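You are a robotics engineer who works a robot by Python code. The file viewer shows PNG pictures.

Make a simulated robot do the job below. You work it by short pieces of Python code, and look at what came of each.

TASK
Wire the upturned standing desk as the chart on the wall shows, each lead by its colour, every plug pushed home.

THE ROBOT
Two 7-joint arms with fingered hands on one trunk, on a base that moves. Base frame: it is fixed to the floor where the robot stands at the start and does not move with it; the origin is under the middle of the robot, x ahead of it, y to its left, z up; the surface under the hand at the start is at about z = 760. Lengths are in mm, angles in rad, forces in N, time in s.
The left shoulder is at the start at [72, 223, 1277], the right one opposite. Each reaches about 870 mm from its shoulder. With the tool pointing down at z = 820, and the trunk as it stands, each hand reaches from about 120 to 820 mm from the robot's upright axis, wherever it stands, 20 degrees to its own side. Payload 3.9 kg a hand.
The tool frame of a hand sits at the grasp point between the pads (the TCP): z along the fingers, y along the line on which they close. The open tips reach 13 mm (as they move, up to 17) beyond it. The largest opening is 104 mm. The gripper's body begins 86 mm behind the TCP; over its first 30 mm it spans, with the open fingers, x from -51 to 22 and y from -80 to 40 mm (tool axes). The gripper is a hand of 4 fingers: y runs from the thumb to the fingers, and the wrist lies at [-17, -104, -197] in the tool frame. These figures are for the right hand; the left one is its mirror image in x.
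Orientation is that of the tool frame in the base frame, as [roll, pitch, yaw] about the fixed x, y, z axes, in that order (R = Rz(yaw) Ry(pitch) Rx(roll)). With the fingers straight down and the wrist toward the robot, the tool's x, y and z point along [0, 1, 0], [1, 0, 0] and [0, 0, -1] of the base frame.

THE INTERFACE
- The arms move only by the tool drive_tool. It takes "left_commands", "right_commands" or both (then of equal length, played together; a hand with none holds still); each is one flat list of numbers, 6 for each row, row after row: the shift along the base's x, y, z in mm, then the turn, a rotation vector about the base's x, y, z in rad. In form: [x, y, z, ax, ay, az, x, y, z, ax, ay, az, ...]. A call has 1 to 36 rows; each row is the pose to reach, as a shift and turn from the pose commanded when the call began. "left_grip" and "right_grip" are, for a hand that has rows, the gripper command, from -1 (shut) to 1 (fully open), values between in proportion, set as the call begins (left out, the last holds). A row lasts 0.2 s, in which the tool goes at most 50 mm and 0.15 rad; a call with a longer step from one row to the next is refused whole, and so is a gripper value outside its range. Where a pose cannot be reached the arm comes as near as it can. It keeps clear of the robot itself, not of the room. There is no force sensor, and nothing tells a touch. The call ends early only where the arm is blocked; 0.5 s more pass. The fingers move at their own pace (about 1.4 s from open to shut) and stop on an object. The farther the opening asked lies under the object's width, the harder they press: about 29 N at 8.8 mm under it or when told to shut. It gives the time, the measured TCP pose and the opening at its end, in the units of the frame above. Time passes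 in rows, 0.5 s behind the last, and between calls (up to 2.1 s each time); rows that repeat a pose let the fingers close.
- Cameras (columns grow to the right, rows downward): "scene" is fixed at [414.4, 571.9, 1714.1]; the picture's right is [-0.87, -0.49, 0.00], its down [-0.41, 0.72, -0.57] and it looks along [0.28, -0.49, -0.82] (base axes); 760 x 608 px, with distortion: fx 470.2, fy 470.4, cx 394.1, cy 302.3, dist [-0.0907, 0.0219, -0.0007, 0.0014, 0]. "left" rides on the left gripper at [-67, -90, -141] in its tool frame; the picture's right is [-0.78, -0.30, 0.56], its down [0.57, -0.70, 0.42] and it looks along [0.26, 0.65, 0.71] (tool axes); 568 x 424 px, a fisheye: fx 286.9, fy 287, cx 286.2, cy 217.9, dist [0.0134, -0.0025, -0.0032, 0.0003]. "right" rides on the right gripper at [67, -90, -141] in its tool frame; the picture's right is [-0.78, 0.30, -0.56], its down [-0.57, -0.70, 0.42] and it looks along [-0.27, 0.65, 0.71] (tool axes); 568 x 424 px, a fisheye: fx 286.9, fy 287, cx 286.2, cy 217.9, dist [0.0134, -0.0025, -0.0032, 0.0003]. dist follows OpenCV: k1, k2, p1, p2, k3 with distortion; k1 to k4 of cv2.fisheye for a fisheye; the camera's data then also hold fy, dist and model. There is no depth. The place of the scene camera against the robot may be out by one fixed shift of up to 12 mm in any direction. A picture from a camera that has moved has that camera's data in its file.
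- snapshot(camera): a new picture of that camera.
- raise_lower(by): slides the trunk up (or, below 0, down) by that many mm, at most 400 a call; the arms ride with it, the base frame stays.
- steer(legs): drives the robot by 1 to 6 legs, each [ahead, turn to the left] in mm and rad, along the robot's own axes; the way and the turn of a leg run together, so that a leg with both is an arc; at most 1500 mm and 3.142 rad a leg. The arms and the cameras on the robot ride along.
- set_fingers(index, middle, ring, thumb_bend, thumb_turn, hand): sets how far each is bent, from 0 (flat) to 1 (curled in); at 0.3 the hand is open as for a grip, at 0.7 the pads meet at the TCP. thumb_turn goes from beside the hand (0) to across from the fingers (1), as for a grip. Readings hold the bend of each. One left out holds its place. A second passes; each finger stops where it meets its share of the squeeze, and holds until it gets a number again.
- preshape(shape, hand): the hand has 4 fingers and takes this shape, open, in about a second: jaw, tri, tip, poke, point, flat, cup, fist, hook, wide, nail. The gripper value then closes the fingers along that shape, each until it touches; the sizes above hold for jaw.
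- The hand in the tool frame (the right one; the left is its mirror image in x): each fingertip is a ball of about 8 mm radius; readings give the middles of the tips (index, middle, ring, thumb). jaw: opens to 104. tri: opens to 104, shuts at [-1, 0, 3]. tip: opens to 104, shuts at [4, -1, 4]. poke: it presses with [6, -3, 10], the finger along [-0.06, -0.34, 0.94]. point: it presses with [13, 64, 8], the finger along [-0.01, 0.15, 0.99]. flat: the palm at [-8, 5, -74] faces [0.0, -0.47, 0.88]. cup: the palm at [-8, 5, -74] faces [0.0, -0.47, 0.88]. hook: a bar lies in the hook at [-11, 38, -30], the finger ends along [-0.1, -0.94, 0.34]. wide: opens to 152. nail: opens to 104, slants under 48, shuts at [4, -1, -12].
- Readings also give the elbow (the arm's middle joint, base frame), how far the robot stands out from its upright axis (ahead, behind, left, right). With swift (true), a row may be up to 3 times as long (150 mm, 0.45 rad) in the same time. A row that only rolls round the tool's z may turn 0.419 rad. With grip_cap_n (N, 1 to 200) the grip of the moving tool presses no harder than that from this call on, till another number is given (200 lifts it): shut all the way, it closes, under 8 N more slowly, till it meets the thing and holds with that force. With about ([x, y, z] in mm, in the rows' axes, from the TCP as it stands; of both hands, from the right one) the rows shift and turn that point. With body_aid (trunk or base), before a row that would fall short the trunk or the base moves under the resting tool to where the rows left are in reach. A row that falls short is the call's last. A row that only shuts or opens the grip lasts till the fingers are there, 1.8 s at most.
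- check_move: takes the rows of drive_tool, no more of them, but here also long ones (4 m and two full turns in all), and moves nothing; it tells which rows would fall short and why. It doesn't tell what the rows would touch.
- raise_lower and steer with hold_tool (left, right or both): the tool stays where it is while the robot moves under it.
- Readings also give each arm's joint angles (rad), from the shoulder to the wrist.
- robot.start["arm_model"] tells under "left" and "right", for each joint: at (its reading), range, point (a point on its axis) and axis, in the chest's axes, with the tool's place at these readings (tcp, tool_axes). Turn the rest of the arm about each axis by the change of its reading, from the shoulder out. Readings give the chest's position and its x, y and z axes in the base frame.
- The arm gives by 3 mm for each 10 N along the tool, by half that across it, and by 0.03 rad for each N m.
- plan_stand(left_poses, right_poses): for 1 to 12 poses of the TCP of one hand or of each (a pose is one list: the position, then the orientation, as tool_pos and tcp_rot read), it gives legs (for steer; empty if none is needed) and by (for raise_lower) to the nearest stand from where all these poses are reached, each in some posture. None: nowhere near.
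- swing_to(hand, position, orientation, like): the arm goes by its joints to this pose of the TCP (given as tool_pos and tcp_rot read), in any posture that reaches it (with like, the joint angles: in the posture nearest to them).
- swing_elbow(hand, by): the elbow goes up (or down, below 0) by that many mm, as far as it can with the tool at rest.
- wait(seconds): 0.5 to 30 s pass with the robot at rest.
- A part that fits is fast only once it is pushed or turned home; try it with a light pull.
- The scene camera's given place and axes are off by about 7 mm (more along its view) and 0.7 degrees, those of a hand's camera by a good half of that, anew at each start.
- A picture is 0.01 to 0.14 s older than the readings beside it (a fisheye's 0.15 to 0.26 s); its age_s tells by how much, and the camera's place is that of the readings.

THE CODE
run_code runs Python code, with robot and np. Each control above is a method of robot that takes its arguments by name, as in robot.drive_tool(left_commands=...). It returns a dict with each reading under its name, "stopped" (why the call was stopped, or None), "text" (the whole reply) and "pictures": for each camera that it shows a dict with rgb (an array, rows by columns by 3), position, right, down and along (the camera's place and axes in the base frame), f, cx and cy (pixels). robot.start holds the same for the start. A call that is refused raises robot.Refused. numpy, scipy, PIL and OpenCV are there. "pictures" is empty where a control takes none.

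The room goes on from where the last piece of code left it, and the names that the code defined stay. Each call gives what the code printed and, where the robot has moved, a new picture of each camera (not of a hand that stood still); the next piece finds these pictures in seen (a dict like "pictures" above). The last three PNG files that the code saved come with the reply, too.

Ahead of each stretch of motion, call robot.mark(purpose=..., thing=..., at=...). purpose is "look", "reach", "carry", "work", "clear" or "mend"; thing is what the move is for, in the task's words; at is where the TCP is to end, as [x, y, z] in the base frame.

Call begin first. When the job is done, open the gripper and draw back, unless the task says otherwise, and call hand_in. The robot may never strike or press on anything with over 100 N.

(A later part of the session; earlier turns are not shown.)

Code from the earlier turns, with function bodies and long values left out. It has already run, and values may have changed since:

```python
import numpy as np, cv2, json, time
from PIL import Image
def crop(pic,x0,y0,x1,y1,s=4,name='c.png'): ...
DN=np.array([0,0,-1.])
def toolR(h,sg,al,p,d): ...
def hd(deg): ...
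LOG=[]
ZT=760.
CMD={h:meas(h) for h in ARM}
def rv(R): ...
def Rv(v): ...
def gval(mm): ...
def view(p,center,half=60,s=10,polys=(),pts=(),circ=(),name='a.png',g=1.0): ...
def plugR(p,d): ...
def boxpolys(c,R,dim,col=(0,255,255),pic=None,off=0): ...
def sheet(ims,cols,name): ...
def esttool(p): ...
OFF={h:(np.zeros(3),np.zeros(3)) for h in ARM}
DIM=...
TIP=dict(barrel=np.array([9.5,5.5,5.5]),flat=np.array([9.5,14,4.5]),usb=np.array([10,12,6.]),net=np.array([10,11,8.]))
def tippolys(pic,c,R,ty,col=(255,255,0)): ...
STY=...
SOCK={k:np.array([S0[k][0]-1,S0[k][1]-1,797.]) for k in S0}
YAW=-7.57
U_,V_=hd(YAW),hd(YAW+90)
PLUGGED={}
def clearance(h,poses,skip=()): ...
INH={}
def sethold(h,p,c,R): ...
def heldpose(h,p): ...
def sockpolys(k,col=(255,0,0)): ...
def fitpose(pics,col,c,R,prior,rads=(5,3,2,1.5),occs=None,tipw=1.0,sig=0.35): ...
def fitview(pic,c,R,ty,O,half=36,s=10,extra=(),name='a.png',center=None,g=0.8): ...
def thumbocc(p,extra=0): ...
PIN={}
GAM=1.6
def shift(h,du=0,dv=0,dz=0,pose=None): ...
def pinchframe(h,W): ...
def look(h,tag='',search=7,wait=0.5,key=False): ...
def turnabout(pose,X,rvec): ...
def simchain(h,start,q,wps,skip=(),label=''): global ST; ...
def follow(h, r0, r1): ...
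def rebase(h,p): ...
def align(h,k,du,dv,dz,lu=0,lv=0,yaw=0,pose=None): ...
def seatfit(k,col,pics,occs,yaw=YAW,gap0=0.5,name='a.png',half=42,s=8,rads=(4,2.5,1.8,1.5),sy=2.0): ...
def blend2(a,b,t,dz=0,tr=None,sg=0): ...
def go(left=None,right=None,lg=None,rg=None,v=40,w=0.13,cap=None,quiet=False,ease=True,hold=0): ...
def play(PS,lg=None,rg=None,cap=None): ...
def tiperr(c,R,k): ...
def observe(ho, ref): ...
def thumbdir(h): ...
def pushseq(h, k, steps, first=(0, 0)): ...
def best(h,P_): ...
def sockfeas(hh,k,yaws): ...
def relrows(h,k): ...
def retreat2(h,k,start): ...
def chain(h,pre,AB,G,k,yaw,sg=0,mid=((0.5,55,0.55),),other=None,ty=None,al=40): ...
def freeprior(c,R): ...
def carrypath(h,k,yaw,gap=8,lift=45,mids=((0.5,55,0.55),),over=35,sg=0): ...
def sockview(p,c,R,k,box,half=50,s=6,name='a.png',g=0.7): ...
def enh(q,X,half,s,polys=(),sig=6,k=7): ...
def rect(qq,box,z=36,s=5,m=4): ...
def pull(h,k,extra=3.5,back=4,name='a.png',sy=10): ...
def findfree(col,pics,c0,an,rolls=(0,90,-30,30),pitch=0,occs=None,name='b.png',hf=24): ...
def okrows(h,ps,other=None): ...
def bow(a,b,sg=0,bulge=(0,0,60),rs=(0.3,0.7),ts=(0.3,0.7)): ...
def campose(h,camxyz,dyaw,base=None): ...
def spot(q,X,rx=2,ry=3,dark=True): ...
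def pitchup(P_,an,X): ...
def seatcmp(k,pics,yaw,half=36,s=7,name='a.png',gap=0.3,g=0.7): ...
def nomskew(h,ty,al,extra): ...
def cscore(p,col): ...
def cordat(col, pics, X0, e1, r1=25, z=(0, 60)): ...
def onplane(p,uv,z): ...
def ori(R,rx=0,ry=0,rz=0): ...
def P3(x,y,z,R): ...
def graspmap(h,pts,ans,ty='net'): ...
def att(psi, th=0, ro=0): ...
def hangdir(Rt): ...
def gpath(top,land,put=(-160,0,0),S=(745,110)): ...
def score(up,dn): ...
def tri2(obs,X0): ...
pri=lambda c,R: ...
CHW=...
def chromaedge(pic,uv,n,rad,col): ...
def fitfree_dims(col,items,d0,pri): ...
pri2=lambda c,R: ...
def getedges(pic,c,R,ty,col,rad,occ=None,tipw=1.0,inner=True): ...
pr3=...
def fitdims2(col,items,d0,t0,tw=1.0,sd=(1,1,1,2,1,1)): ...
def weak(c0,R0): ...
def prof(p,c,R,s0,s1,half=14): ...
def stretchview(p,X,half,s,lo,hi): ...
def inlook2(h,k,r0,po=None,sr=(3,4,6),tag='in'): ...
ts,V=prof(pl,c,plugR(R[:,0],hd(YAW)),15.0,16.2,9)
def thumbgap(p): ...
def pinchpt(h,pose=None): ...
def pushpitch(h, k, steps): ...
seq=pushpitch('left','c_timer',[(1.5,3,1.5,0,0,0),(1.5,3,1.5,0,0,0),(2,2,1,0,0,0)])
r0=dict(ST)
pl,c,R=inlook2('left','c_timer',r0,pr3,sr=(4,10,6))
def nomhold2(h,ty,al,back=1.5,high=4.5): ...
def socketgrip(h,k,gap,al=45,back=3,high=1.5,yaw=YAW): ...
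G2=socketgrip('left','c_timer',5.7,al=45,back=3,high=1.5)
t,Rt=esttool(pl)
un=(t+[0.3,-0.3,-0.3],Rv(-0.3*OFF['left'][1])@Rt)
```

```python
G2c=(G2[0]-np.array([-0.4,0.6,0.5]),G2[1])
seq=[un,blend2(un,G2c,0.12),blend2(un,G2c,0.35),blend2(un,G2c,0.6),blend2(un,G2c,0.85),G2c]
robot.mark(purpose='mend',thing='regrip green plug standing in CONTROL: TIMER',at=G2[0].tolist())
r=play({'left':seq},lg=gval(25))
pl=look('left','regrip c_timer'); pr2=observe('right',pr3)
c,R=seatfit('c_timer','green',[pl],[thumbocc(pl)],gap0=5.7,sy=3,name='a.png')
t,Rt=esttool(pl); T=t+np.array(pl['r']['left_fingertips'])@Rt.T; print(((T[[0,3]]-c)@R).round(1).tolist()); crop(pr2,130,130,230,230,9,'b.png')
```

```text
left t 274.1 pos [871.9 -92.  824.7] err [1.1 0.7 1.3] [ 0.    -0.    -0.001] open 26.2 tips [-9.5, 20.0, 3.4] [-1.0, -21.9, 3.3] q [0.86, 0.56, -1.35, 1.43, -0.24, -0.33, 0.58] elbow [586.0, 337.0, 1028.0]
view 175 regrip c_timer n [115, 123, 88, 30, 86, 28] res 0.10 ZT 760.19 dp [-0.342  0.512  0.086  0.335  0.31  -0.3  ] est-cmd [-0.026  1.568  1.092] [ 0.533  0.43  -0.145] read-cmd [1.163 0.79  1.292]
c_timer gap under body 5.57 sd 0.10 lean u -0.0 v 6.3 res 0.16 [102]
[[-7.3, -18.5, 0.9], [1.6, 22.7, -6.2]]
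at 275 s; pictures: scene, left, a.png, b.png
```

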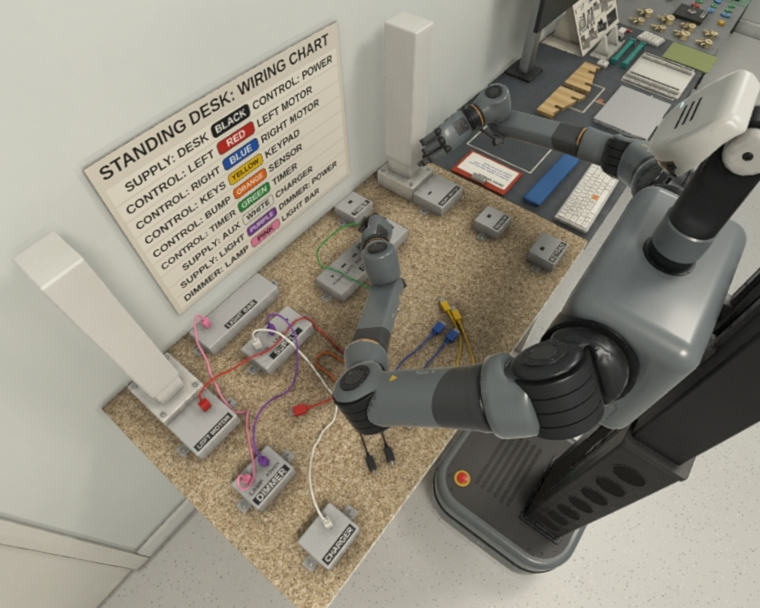

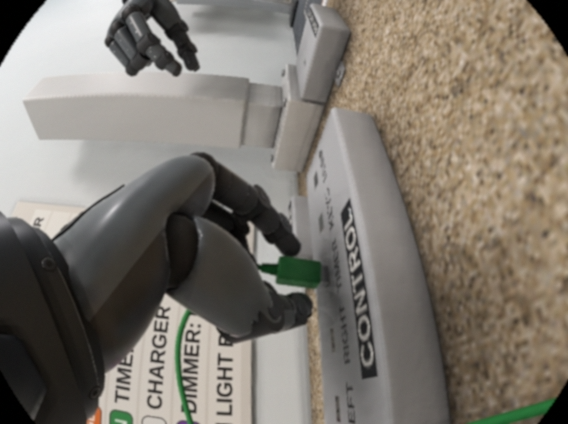

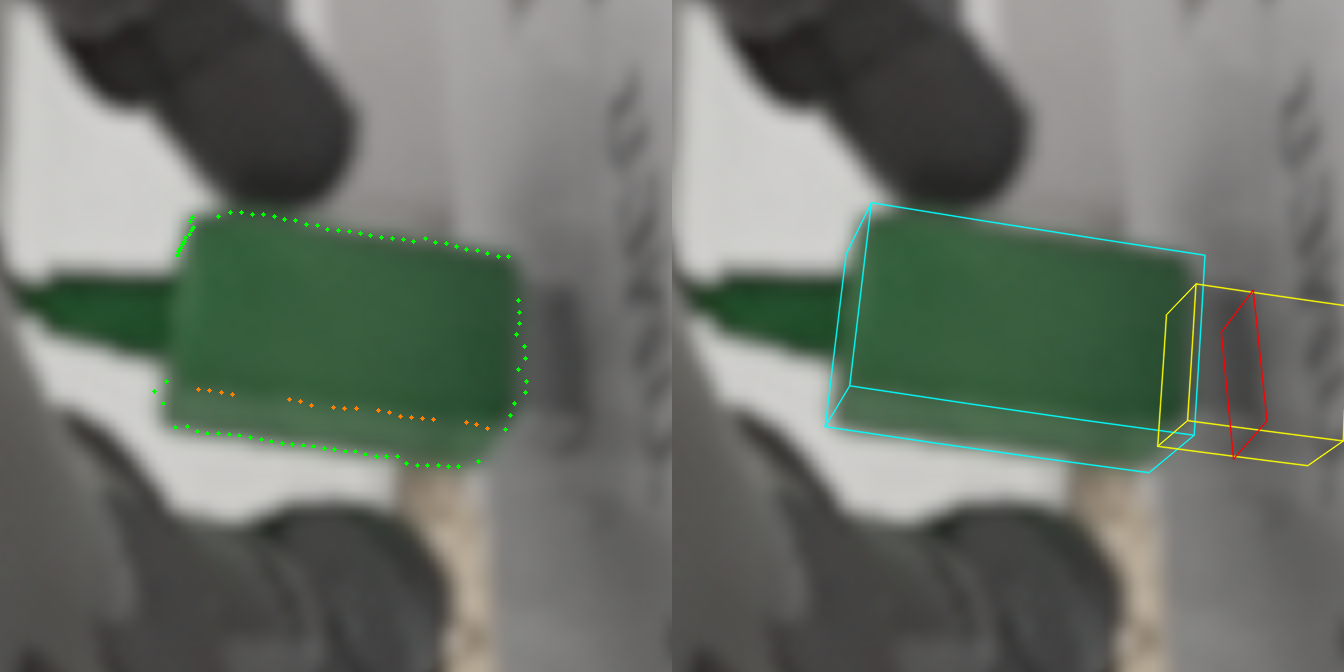

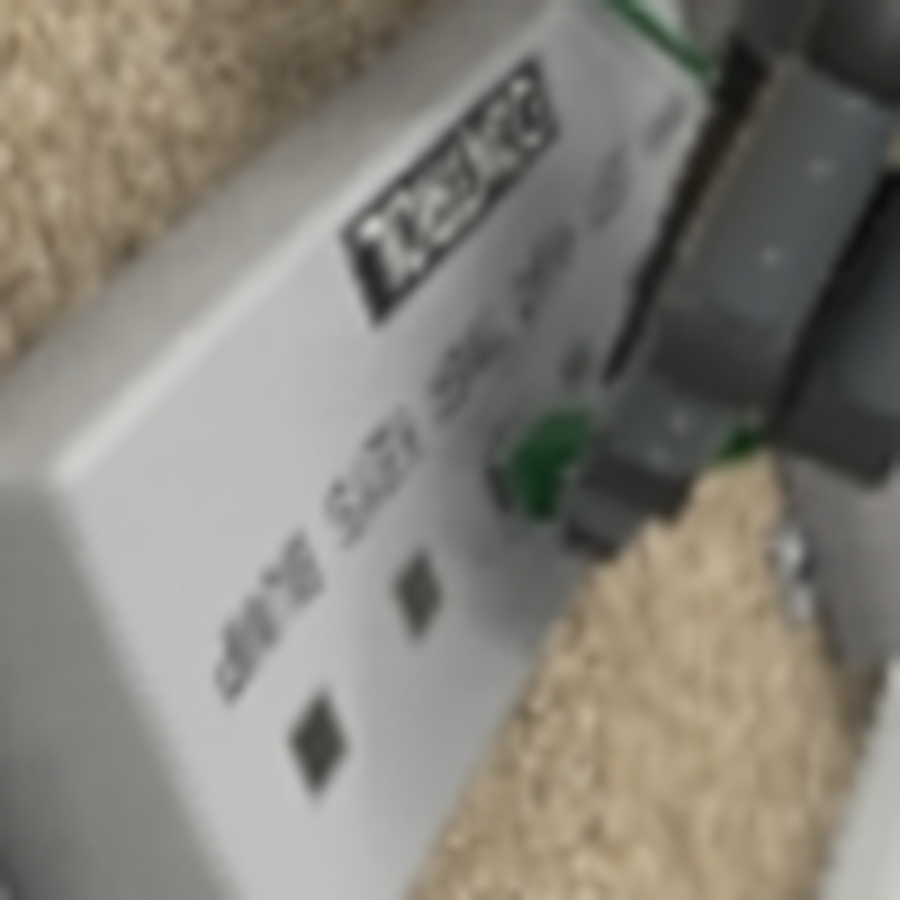

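```python
A=(CMD['left'][0]+[0.3,-1.3,-1.2],CMD['left'][1])
r=go(left=[A],lg=-1,cap=29,hold=2,ease=False)
pl=look('left','closed c_timer')
c,R=seatfit('c_timer','green',[pl],[thumbocc(pl)],gap0=5.6,sy=3,name='a.png'); sethold('left',pl,c,R); rebase('left',pl); print(tiperr(c,R,'c_timer'),thumbgap(pl))
```

```text
left t 275.7 pos [870.4 -92.2 822.6] err [-0.7  1.8  0.4] [ 0.    -0.    -0.002] open 10.5 tips [-8.3, 9.3, 4.4] [1.5, -15.3, 2.8] q [0.86, 0.55, -1.35, 1.42, -0.24, -0.33, 0.58] elbow [584.0, 337.0, 1024.0]
view 177 closed c_timer n [114, 88, 121, 31, 85, 30] res 0.10 ZT 760.19 dp [ 0.098 -0.197 -0.025  1.118  1.086 -0.371] est-cmd [-1.24   0.815  0.26 ] [-2.058  2.332  1.174] read-cmd [-1.237  1.59  -0.008]
c_timer gap under body 5.87 sd 0.17 lean u -1.0 v 3.4 res 0.36 [46]
in hand [-3.223 -1.516  6.148] tips in plug frame [ -1.096 -11.83   -2.162] [-2.387 12.563 -1.517]
pinch in plug frame [-1.742  0.367 -1.84 ]
(array([-0.067,  0.36 , -7.179]), array([-0.965,  3.376]), np.float64(-2.858263925032647)) 23.6
at 276 s; pictures: scene, left, a.png
```

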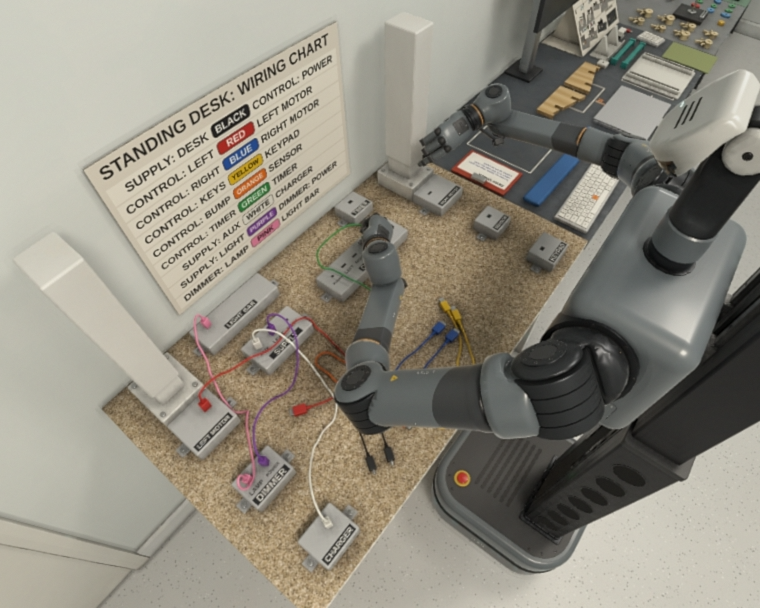

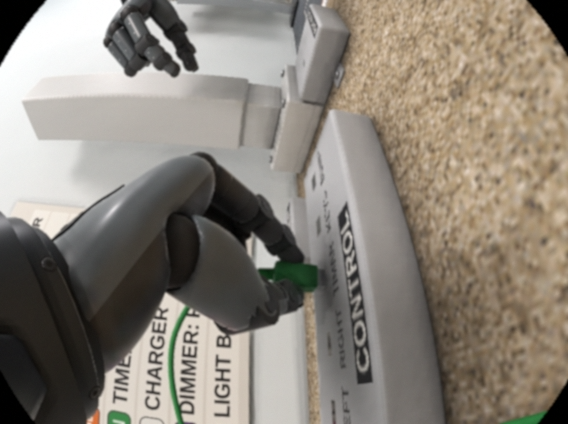

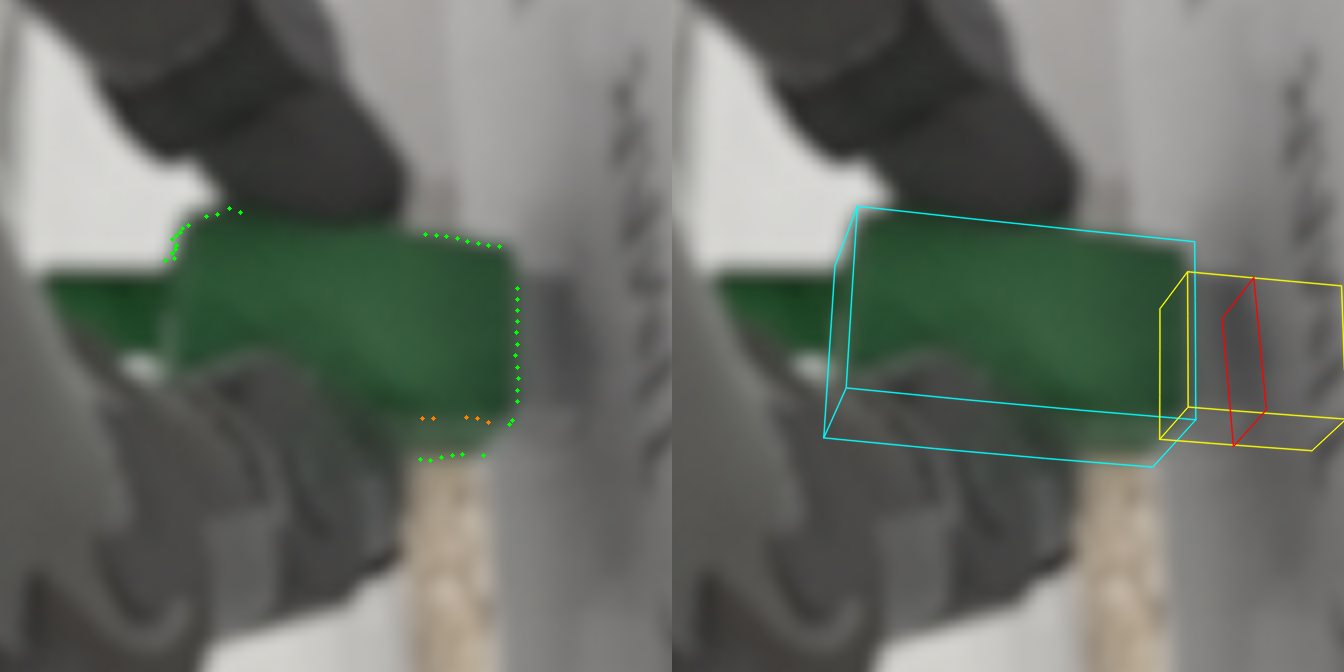

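```python
seq=pushseq('left','c_timer',[(1,2.5,0),(3,1.5,0),(3,1,0),(3,0.5,0)])
seq=[(p_+U_*s_,R_) for (p_,R_),s_ in zip(seq,(0.3,0.8,1.3,1.6))]
robot.mark(purpose='work',thing='green plug into CONTROL: TIMER',at=seq[-1][0].tolist())
r0=dict(ST); r=play({'left':seq})
pl,c,R=inlook2('left','c_timer',r0,pr3,sr=(3,3,6)); print(thumbgap(pl))
```

```text
BAD None
left t 277.6 pos [870.3 -93.1 818.6] err [-2.9 -1.2  6.4] [-0.009 -0.001 -0.001] open 5.9 tips [-8.1, 11.5, 5.0] [5.1, -9.6, 0.8] q [0.72, 0.51, -1.2, 1.37, -0.36, -0.21, 0.59] elbow [556.0, 334.0, 997.0]
view 178 in c_timer n [113, 97, 128, 30, 85, 29] res 0.10 ZT 760.19 dp [ 0.302  0.916 -0.312 -0.167 -0.404 -0.165] est-cmd [-3.408 -0.209  6.709] [-8.497 -1.974 -0.547] read-cmd [-2.855 -1.332  6.366]
pinch in plug frame [-1.742  0.367 -1.84 ]
 own res 0.43 [40] turn in hand [ 2.7  3.  -2.5] slip [ 0.46 -0.78  0.11] sd tip [0.3  0.26 0.52] sd rot [1.7 2.1 1. ]
    tip-socket: u -0.47 v 0.25 up -7.79 gap under body 5.31 lean u -3.4 v 4.4 deg yaw-desk -6.0
 two res 0.42 [44, 3] turn in hand [ 1.6  5.8 -1.5] slip [ 0.46 -0.44 -0.89] sd tip [0.23 0.23 0.48] sd rot [1.7 1.2 0.6]
    tip-socket: u -0.81 v 0.43 up -7.86 gap under body 5.24 lean u -6.0 v 5.5 deg yaw-desk -4.6
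    tips in plug frame [[-0.3, -12.6, -2.6], [-2.3, 12.5, -2.8]]
pinch in plug frame [-1.284 -0.07  -2.734]
16.5
at 278 s; pictures: scene, left, a.png
```

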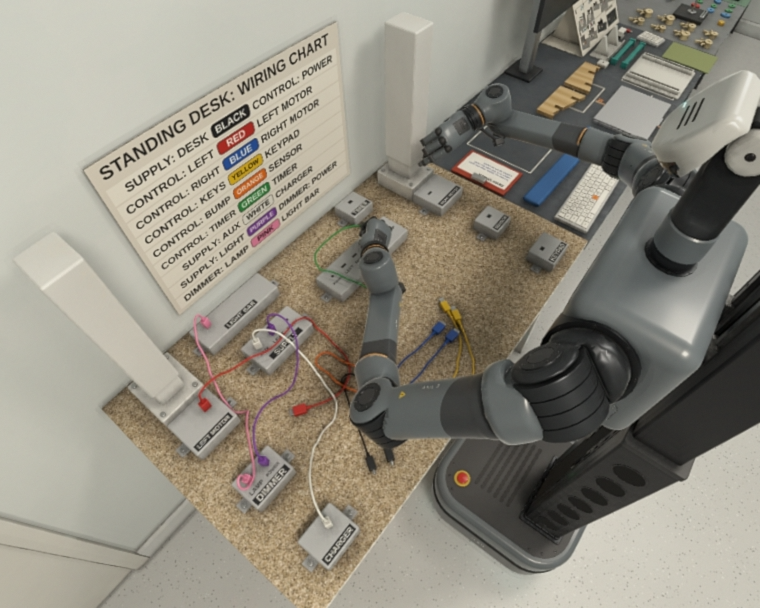

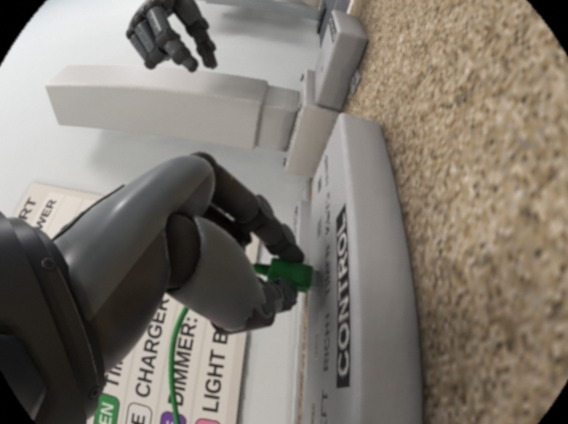

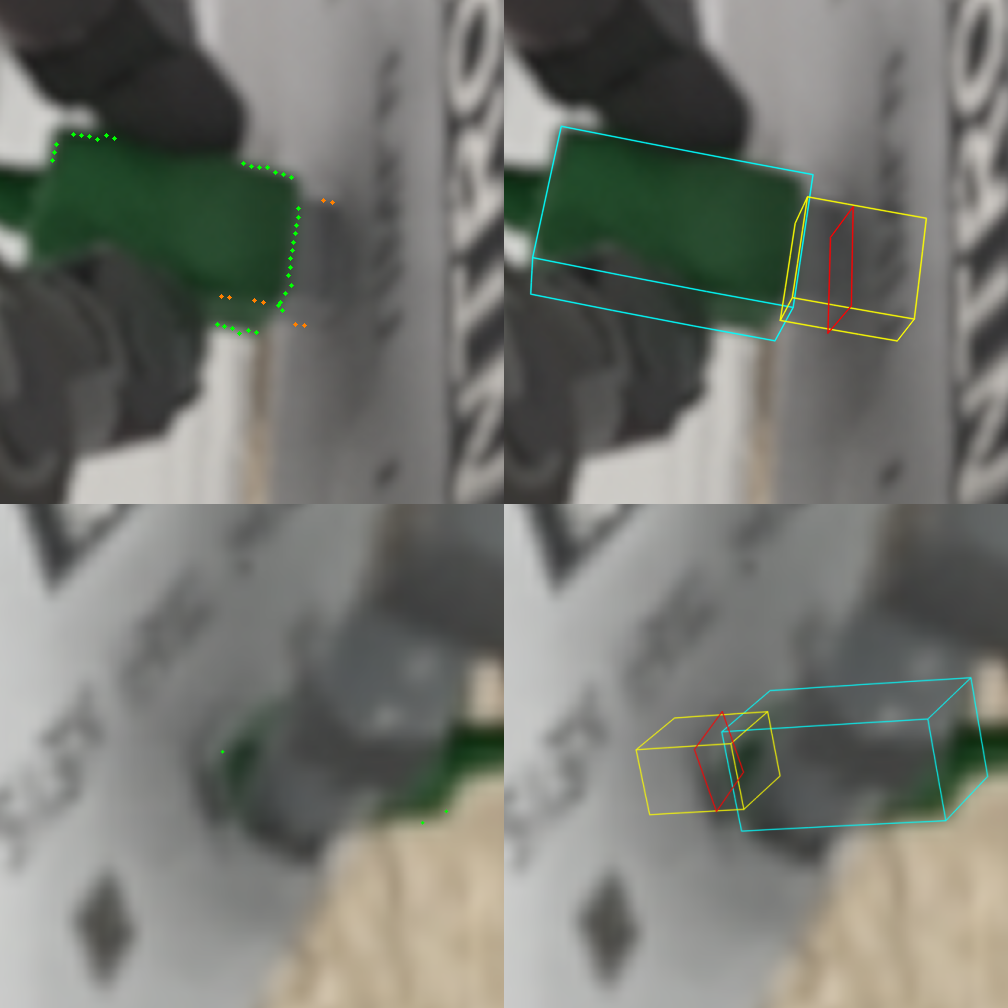

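```python
d_,w_=thumbdir('left'); print(d_,w_)
A1=align('left','c_timer',-2.2,0.2,2.5,lv=-2.5,yaw=1.5); A2=align('left','c_timer',-4.2,0.4,2.5,lv=-5,yaw=3)
r0=dict(ST); r=play({'left':[A1,A2]})
pl,c,R=inlook2('left','c_timer',r0,pr3,sr=(3,6,6)); print(thumbgap(pl))
```

```text
[ 0.978 -0.21   0.   ] [ 0.21   0.978 -0.   ]
left t 278.7 pos [868.9 -92.  818.6] err [-0.3 -3.   3.9] [-0.004 -0.001 -0.006] open 5.8 tips [-8.1, 11.5, 5.0] [6.4, -9.9, 0.1] q [0.6, 0.45, -1.07, 1.36, -0.45, -0.19, 0.59] elbow [534.0, 331.0, 970.0]
view 180 in c_timer n [116, 100, 127, 23, 88, 23] res 0.10 ZT 760.20 dp [-0.335  0.412 -0.085  0.896  1.04   0.503] est-cmd [-1.074 -1.855  3.973] [-4.281 -0.332 -6.013] read-cmd [-0.312 -2.971  3.821]
pinch in plug frame [-1.284 -0.07  -2.734]
 own res 0.32 [46] turn in hand [ 1.7 -1.4  1.5] slip [-0.13  0.66 -0.91] sd tip [0.27 0.25 0.57] sd rot [1.6 2.5 1. ]
    tip-socket: u -0.78 v 0.37 up -7.72 gap under body 5.38 lean u -4.6 v 4.2 deg yaw-desk -4.6
 two res 0.27 [48, 3] turn in hand [ 2.1 -3.8  0.6] slip [ 0.1   0.35 -0.08] sd tip [0.24 0.23 0.53] sd rot [1.5 2.  0.9]
    tip-socket: u -0.45 v 0.19 up -7.39 gap under body 5.71 lean u -2.3 v 3.2 deg yaw-desk -5.1
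    tips in plug frame [[-0.3, -12.8, -2.3], [-2.1, 13.4, -3.3]]
pinch in plug frame [-1.184  0.281 -2.809]
13.3
at 279 s; pictures: scene, left, a.png
```

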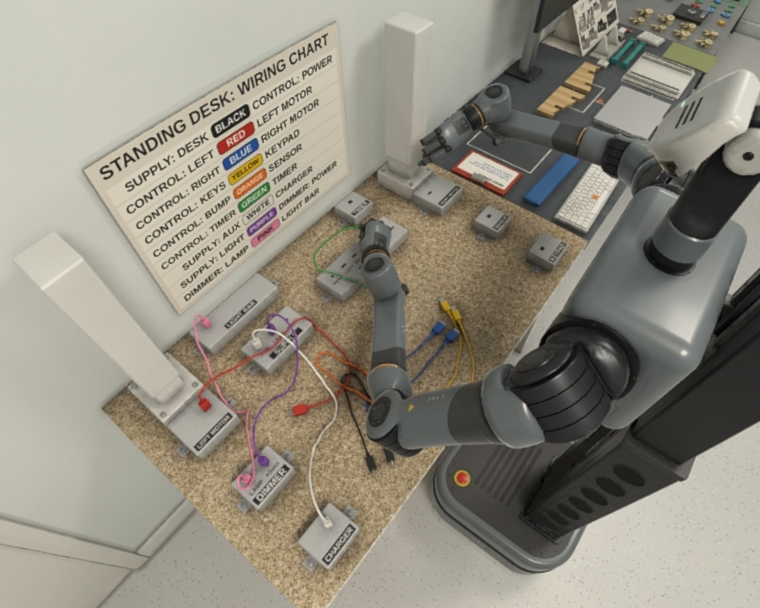

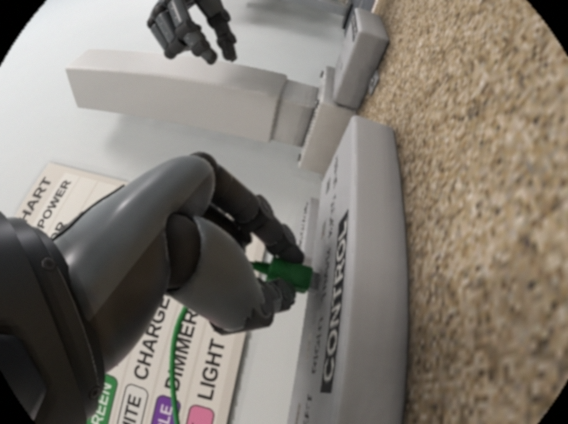

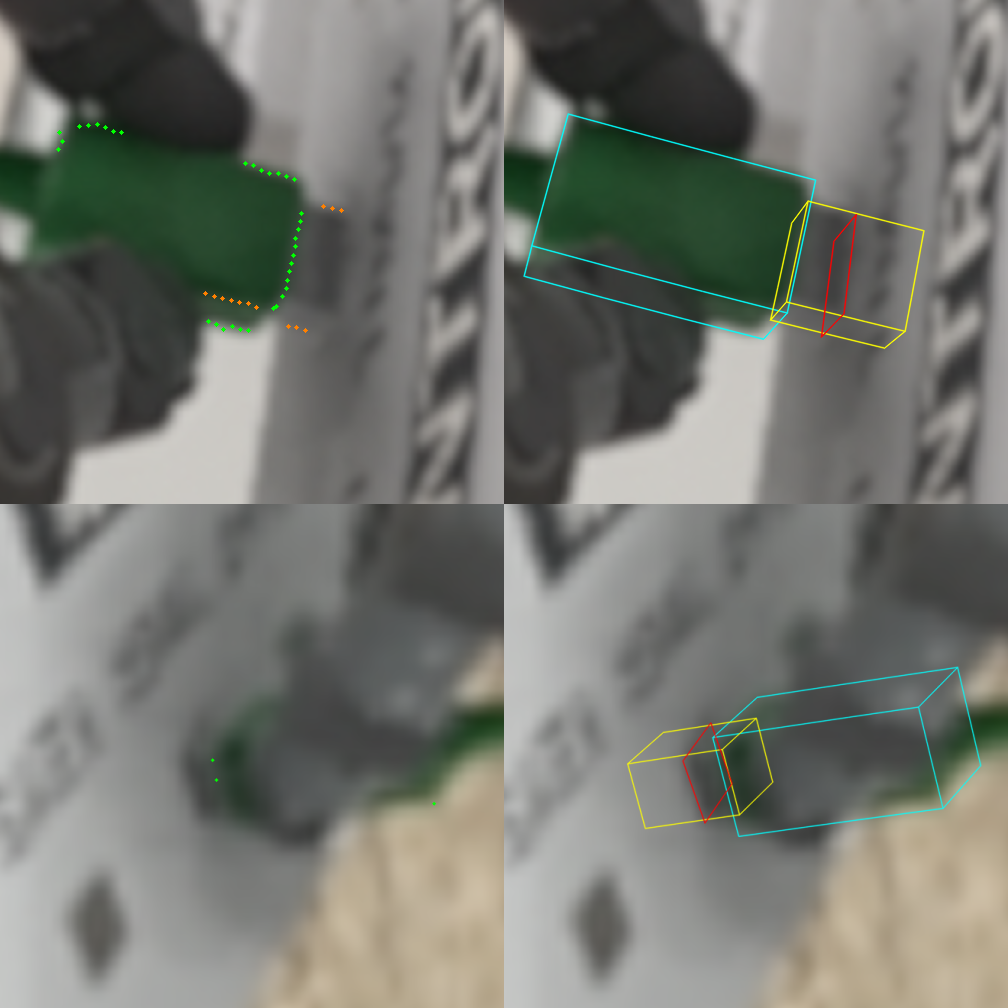

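```python
t0_,_=esttool(pl)
pl,c,R=pull('left','c_timer',extra=4.0,back=4)
PLUGGED.pop('c_timer'); print(tiperr(c,R,'c_timer'),esttool(pl)[0]-t0_)
pr2=observe('right',pr3); crop(pr2,150,140,230,220,10,'b.png')
```

```text
left t 280.0 pos [868.2 -92.2 820.5] err [ 0.1 -0.3 -2.1] [-0.007  0.007 -0.004] open 5.3 tips [-8.1, 11.5, 5.0] [4.5, -9.2, 1.4] q [0.68, 0.49, -1.16, 1.4, -0.39, -0.27, 0.59] elbow [551.0, 337.0, 986.0]
view 182 pull c_timer n [111, 95, 122, 25, 81, 24] res 0.10 ZT 760.20 dp [ 0.417  0.345 -0.256  0.86   1.392 -0.255] est-cmd [-0.237  0.161 -2.279] [-7.114  7.059 -4.149] read-cmd [ 0.073 -0.337 -2.019]
c_timer gap under body 5.72 sd 0.11 lean u 0.8 v 4.3 res 0.55 [47]
(array([ 0.164,  0.49 , -7.307]), array([0.794, 4.281]), np.float64(-2.919473815399156)) [-0.248 -0.818  1.689]
at 281 s; pictures: scene, left, a.png, b.png
```

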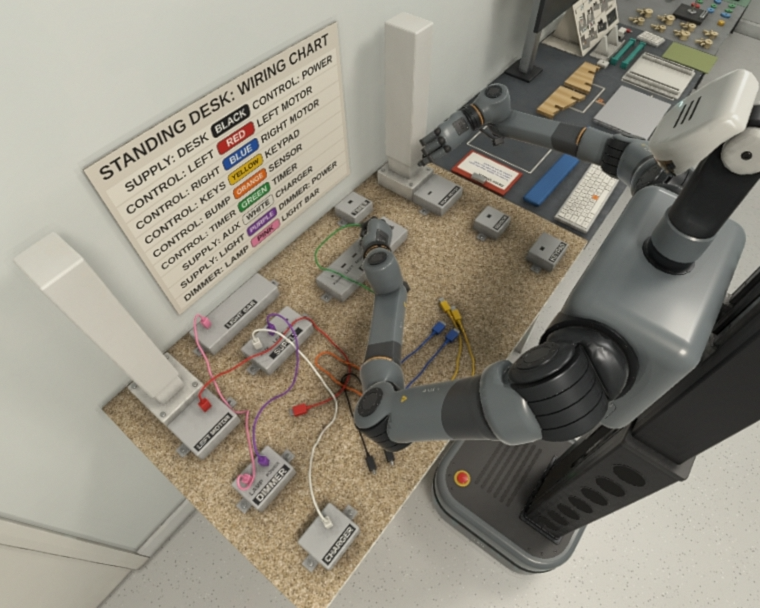

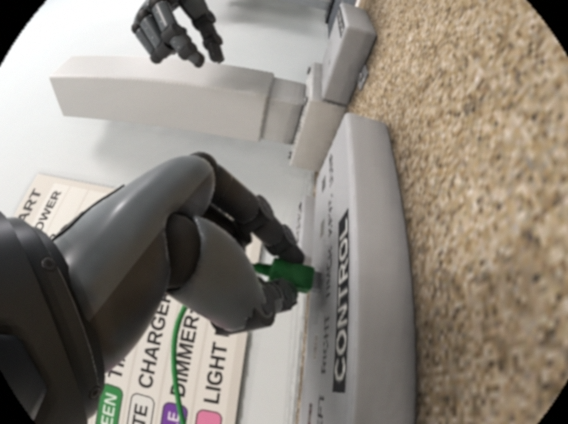

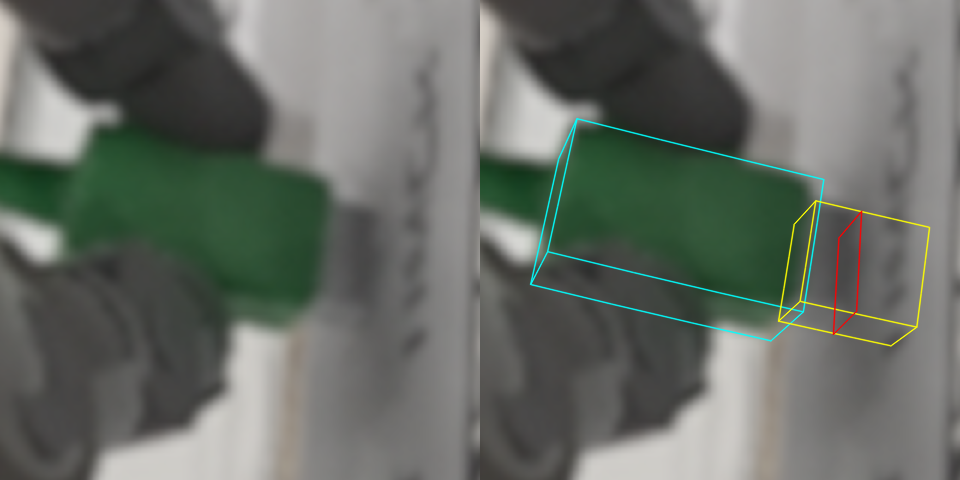

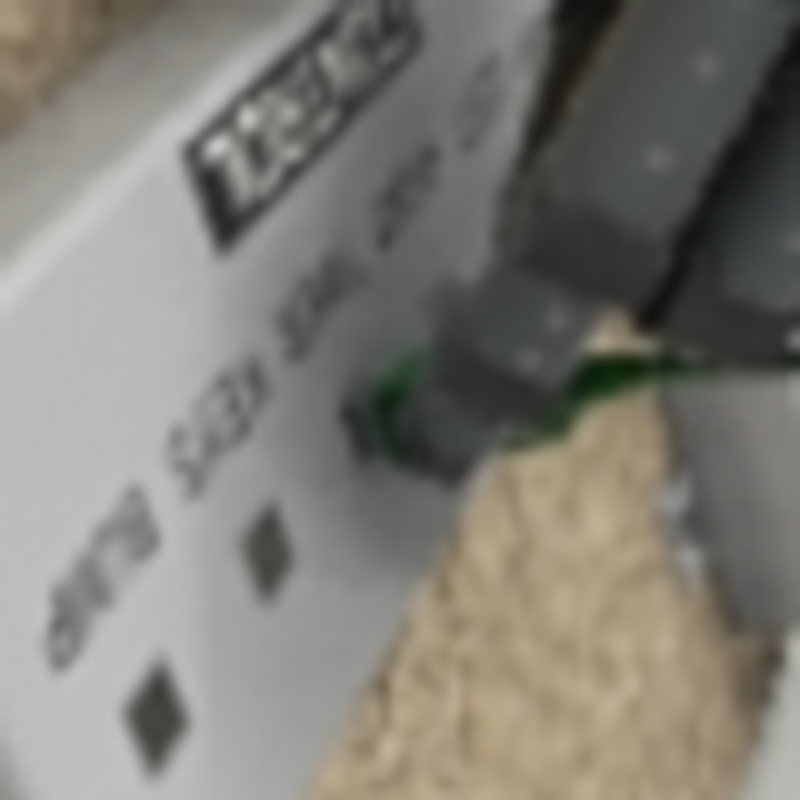

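```python
rebase('left',pl)
A1=shift('left',0,2.0,-1.8); A2=shift('left',0,4.8,-2.0)
robot.mark(purpose='work',thing='straighten green plug in CONTROL: TIMER',at=A2[0].tolist())
r0=dict(ST); r=play({'left':[A1,A2]})
pl=look('left','in c_timer'); pr2=observe('right',pr3)
def freefit(h,p,k,c,R,po=None,name='a.png'):
    col=PIN[h]['col']; ty=STY[k]; R0=plugR(DN,hd(YAW))
    def prior(c,R):
        q=c+R[:,0]*(SOCK[k][2]-c[2])/R[2,0]; return np.r_[(q-SOCK[k])[:2]/0.4,rv(R0.T@R)/np.radians([3,3,15])]
    (c,R),inf=fitpose([p],col,c,R,prior,rads=(5,3,2,1.5),occs=[thumbocc(p)],tipw=0.5)
    e,ln,yw=tiperr(c,R,k); print(' gap %.2f'%(e[2]+TIP[ty][0]),'lean',ln.round(1),'yaw %.1f'%yw,'res %.2f'%inf['res'],inf['n'])
    sethold(h,p,c,R); rebase(h,p)
    if name: fitview(p,c,R,ty,inf['O'][0][1],40,8,extra=sockpolys(k),name=name,center=c+R[:,0]*5,g=0.65)
    return c,R
c,R=freefit('left',pl,'c_timer',c,R)
```

```text
pinch in plug frame [-2.015 -0.768 -2.051]
left t 281.2 pos [867.5 -90.2 819.9] err [-1.3 -3.1 -0.7] [-0.01   0.004 -0.009] open 5.3 tips [-8.1, 11.5, 5.0] [4.5, -9.2, 1.4] q [0.67, 0.49, -1.15, 1.4, -0.39, -0.26, 0.59] elbow [548.0, 337.0, 986.0]
view 184 in c_timer n [110, 95, 124, 28, 82, 27] res 0.10 ZT 760.21 dp [-0.358  0.32  -0.329  0.498  1.849  0.059] est-cmd [-1.192 -2.561  0.13 ] [-11.156   4.835  -8.017] read-cmd [-0.259 -2.896  0.781]
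 gap 5.97 lean [-2.3  1.2] yaw -4.4 res 0.27 [50]
in hand [-0.752  1.423  7.33 ] tips in plug frame [ -0.677 -12.193  -3.44 ] [-3.252 12.16  -4.142]
pinch in plug frame [-1.965 -0.017 -3.791]
at 285 s; pictures: scene, a.png
```

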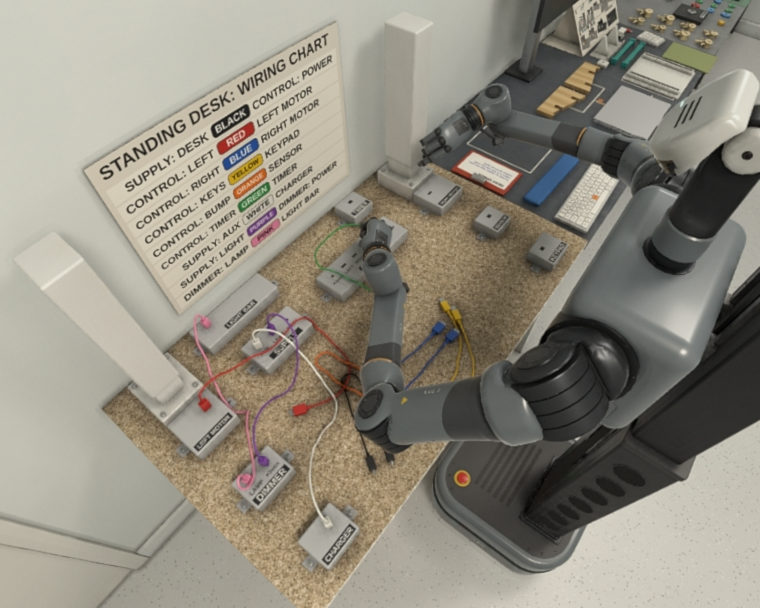

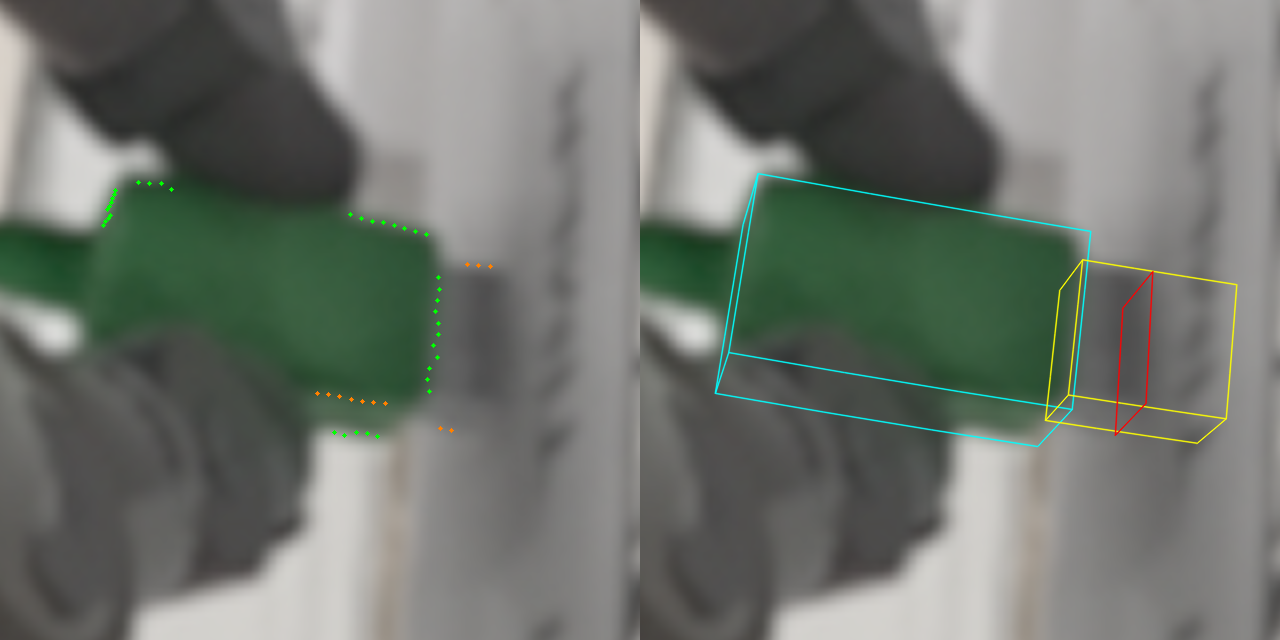

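```python
seq=[shift('left',-0.4,0.6,-2.0),shift('left',0,0.9,-5.0),shift('left',0.5,0.9,-8.0)]
robot.mark(purpose='work',thing='green plug into CONTROL: TIMER',at=seq[-1][0].tolist())
r0=dict(ST); r=play({'left':seq})
pl=look('left','in c_timer'); INH['left']=follow('left',r0,pl['r']); c,R=heldpose('left',pl); c,R=freefit('left',pl,'c_timer',c,R); print(ST['time'])
```

```text
BAD None
left t 286.3 pos [868.1 -90.3 818.7] err [-1.3 -4.   6.1] [-0.016 -0.    -0.01 ] open 5.3 tips [-8.6, 12.4, 5.2] [5.7, -10.2, 0.8] q [0.65, 0.48, -1.13, 1.39, -0.41, -0.24, 0.58] elbow [545.0, 336.0, 982.0]
view 186 in c_timer n [111, 95, 123, 26, 82, 25] res 0.10 ZT 760.21 dp [-0.506  0.749  0.551 -0.558  0.83  -0.596] est-cmd [-1.993 -3.672  6.855] [-16.253  -0.621  -9.859] read-cmd [-1.373 -4.122  5.981]
 gap 6.03 lean [-0.8  1.7] yaw -5.6 res 0.44 [47]
in hand [-0.23   1.768  6.105] tips in plug frame [  0.458 -13.303  -2.597] [-3.343 13.92  -4.521]
pinch in plug frame [-1.442  0.309 -3.559]
286.8
at 287 s; pictures: scene, a.png
```

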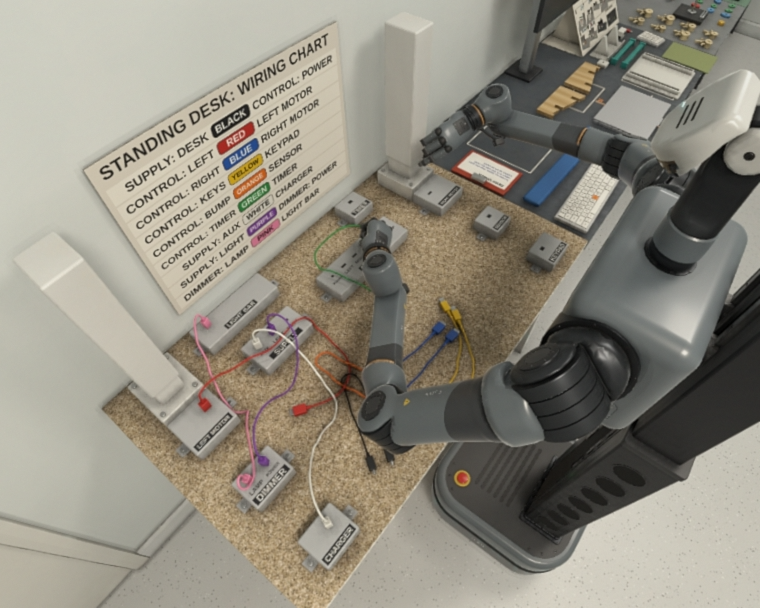

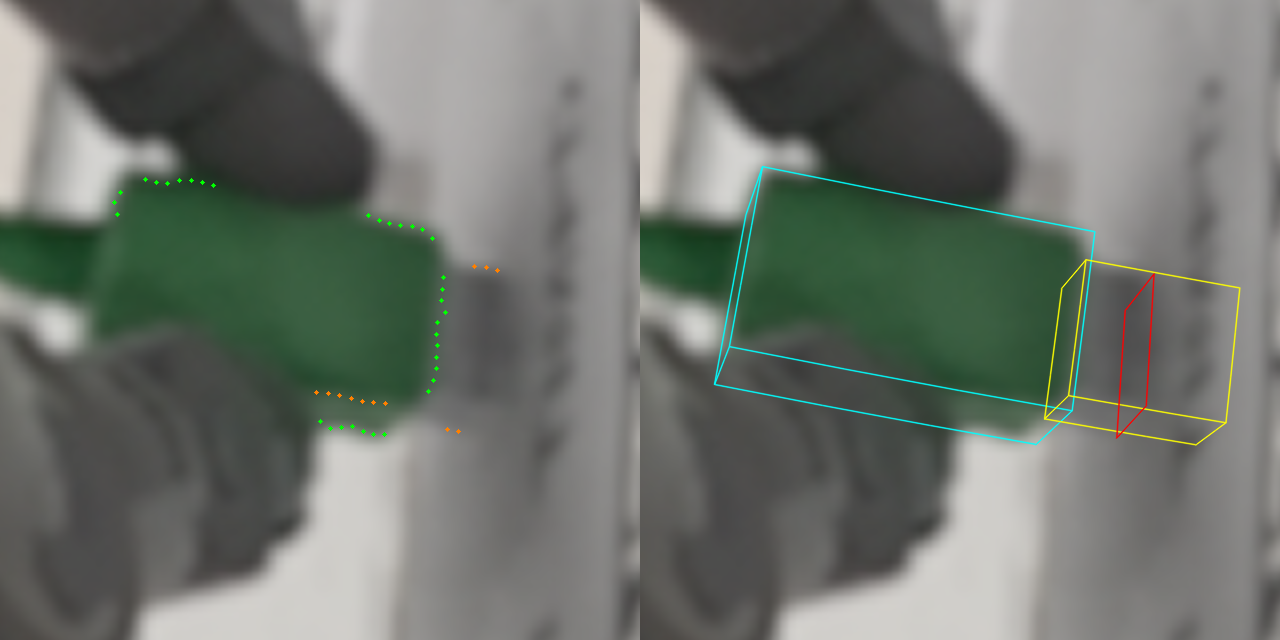

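```python
p=LOG[175]; R0=plugR(DN,hd(YAW))
def prior(c,R):
    q=c+R[:,0]*(SOCK['c_timer'][2]-c[2])/R[2,0]; return np.r_[(q-SOCK['c_timer'])[:2]/0.5,rv(R0.T@R)/np.radians([20,20,20])]
for y0 in (0,-6):
    (c_,R_),inf=fitpose([p],'green',SOCK['c_timer']+[0,-2,19.2],plugR(DN+0.1*V_,hd(YAW+y0)),prior,rads=(3,2,1.5),occs=[thumbocc(p)],tipw=0.3)
    print(tiperr(c_,R_,'c_timer'),inf['res'],inf['sdrot'])
ts,V=prof(p,c_,plugR(R_[:,0],hd(YAW)),-8,2,12); print([(float(a),int(v.mean()),int(v@CHW['green'])) for a,v in zip(ts,V)])
ims=[]
for i,k in ((158,'sensor'),(161,'sensor'),(163,'sensor'),(125,'c_timer'),(125,'c_keys'),(166,'c_bump')):
    ims.append(view(LOG[i],SOCK[k],16,12,name=None,g=0.7)[0])
sheet(ims,3,'a.png')
Image.fromarray(np.hstack([view(p,c_+R_[:,0]*8,40,8,name=None,g=0.6)[0],view(p,c_+R_[:,0]*8,40,8,name=None,g=0.6,polys=boxpolys(c_,R_,DIM['net'],pic=p)+tippolys(p,c_,R_,'net')+sockpolys('c_timer')+[(np.array([SOCK['c_timer'],SOCK['c_timer']+[0,0,45]]),(255,255,255))])[0]])).save('b.png')
```

```text
(array([-0.182,  0.937, -7.307]), array([-2.257,  7.456]), np.float64(-6.810717078096653)) 0.15651763099705537 [0.764 1.417 0.647]
(array([-0.17 ,  0.928, -7.317]), array([-2.172,  7.393]), np.float64(-6.970227130096683)) 0.15738214620884244 [0.753 1.462 0.585]
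view angle in section 25.4
[(-12.0, 58, 0), (-11.5, 59, 0), (-11.0, 62, 0), (-10.5, 66, 2), (-10.0, 69, 5), (-9.5, 66, 10), (-9.0, 58, 16), (-8.5, 49, 21), (-8.0, 44, 26), (-7.5, 43, 29), (-7.0, 43, 30), (-6.5, 43, 30), (-6.0, 43, 30), (-5.5, 42, 30), (-5.0, 42, 30), (-4.5, 42, 30), (-4.0, 41, 30), (-3.5, 41, 30), (-3.0, 41, 30), (-2.5, 41, 30), (-2.0, 41, 30), (-1.5, 41, 30), (-1.0, 41, 30), (-0.5, 41, 30), (0.0, 41, 30), (0.5, 41, 30), (1.0, 41, 30), (1.5, 41, 30), (2.0, 41, 29), (2.5, 41, 29), (3.0, 40, 29), (3.5, 39, 29), (4.0, 39, 29), (4.5, 40, 29), (5.0, 44, 29), (5.5, 49, 28), (6.0, 53, 28), (6.5, 55, 27), (7.0, 55, 26), (7.5, 55, 24), (8.0, 61, 21), (8.5, 81, 16), (9.0, 116, 11), (9.5, 149, 6), (10.0, 171, 3), (10.5, 180, 1), (11.0, 181, 1), (11.5, 179, 1), (12.0, 173, 1)]
at 287 s; pictures: a.png, b.png
```

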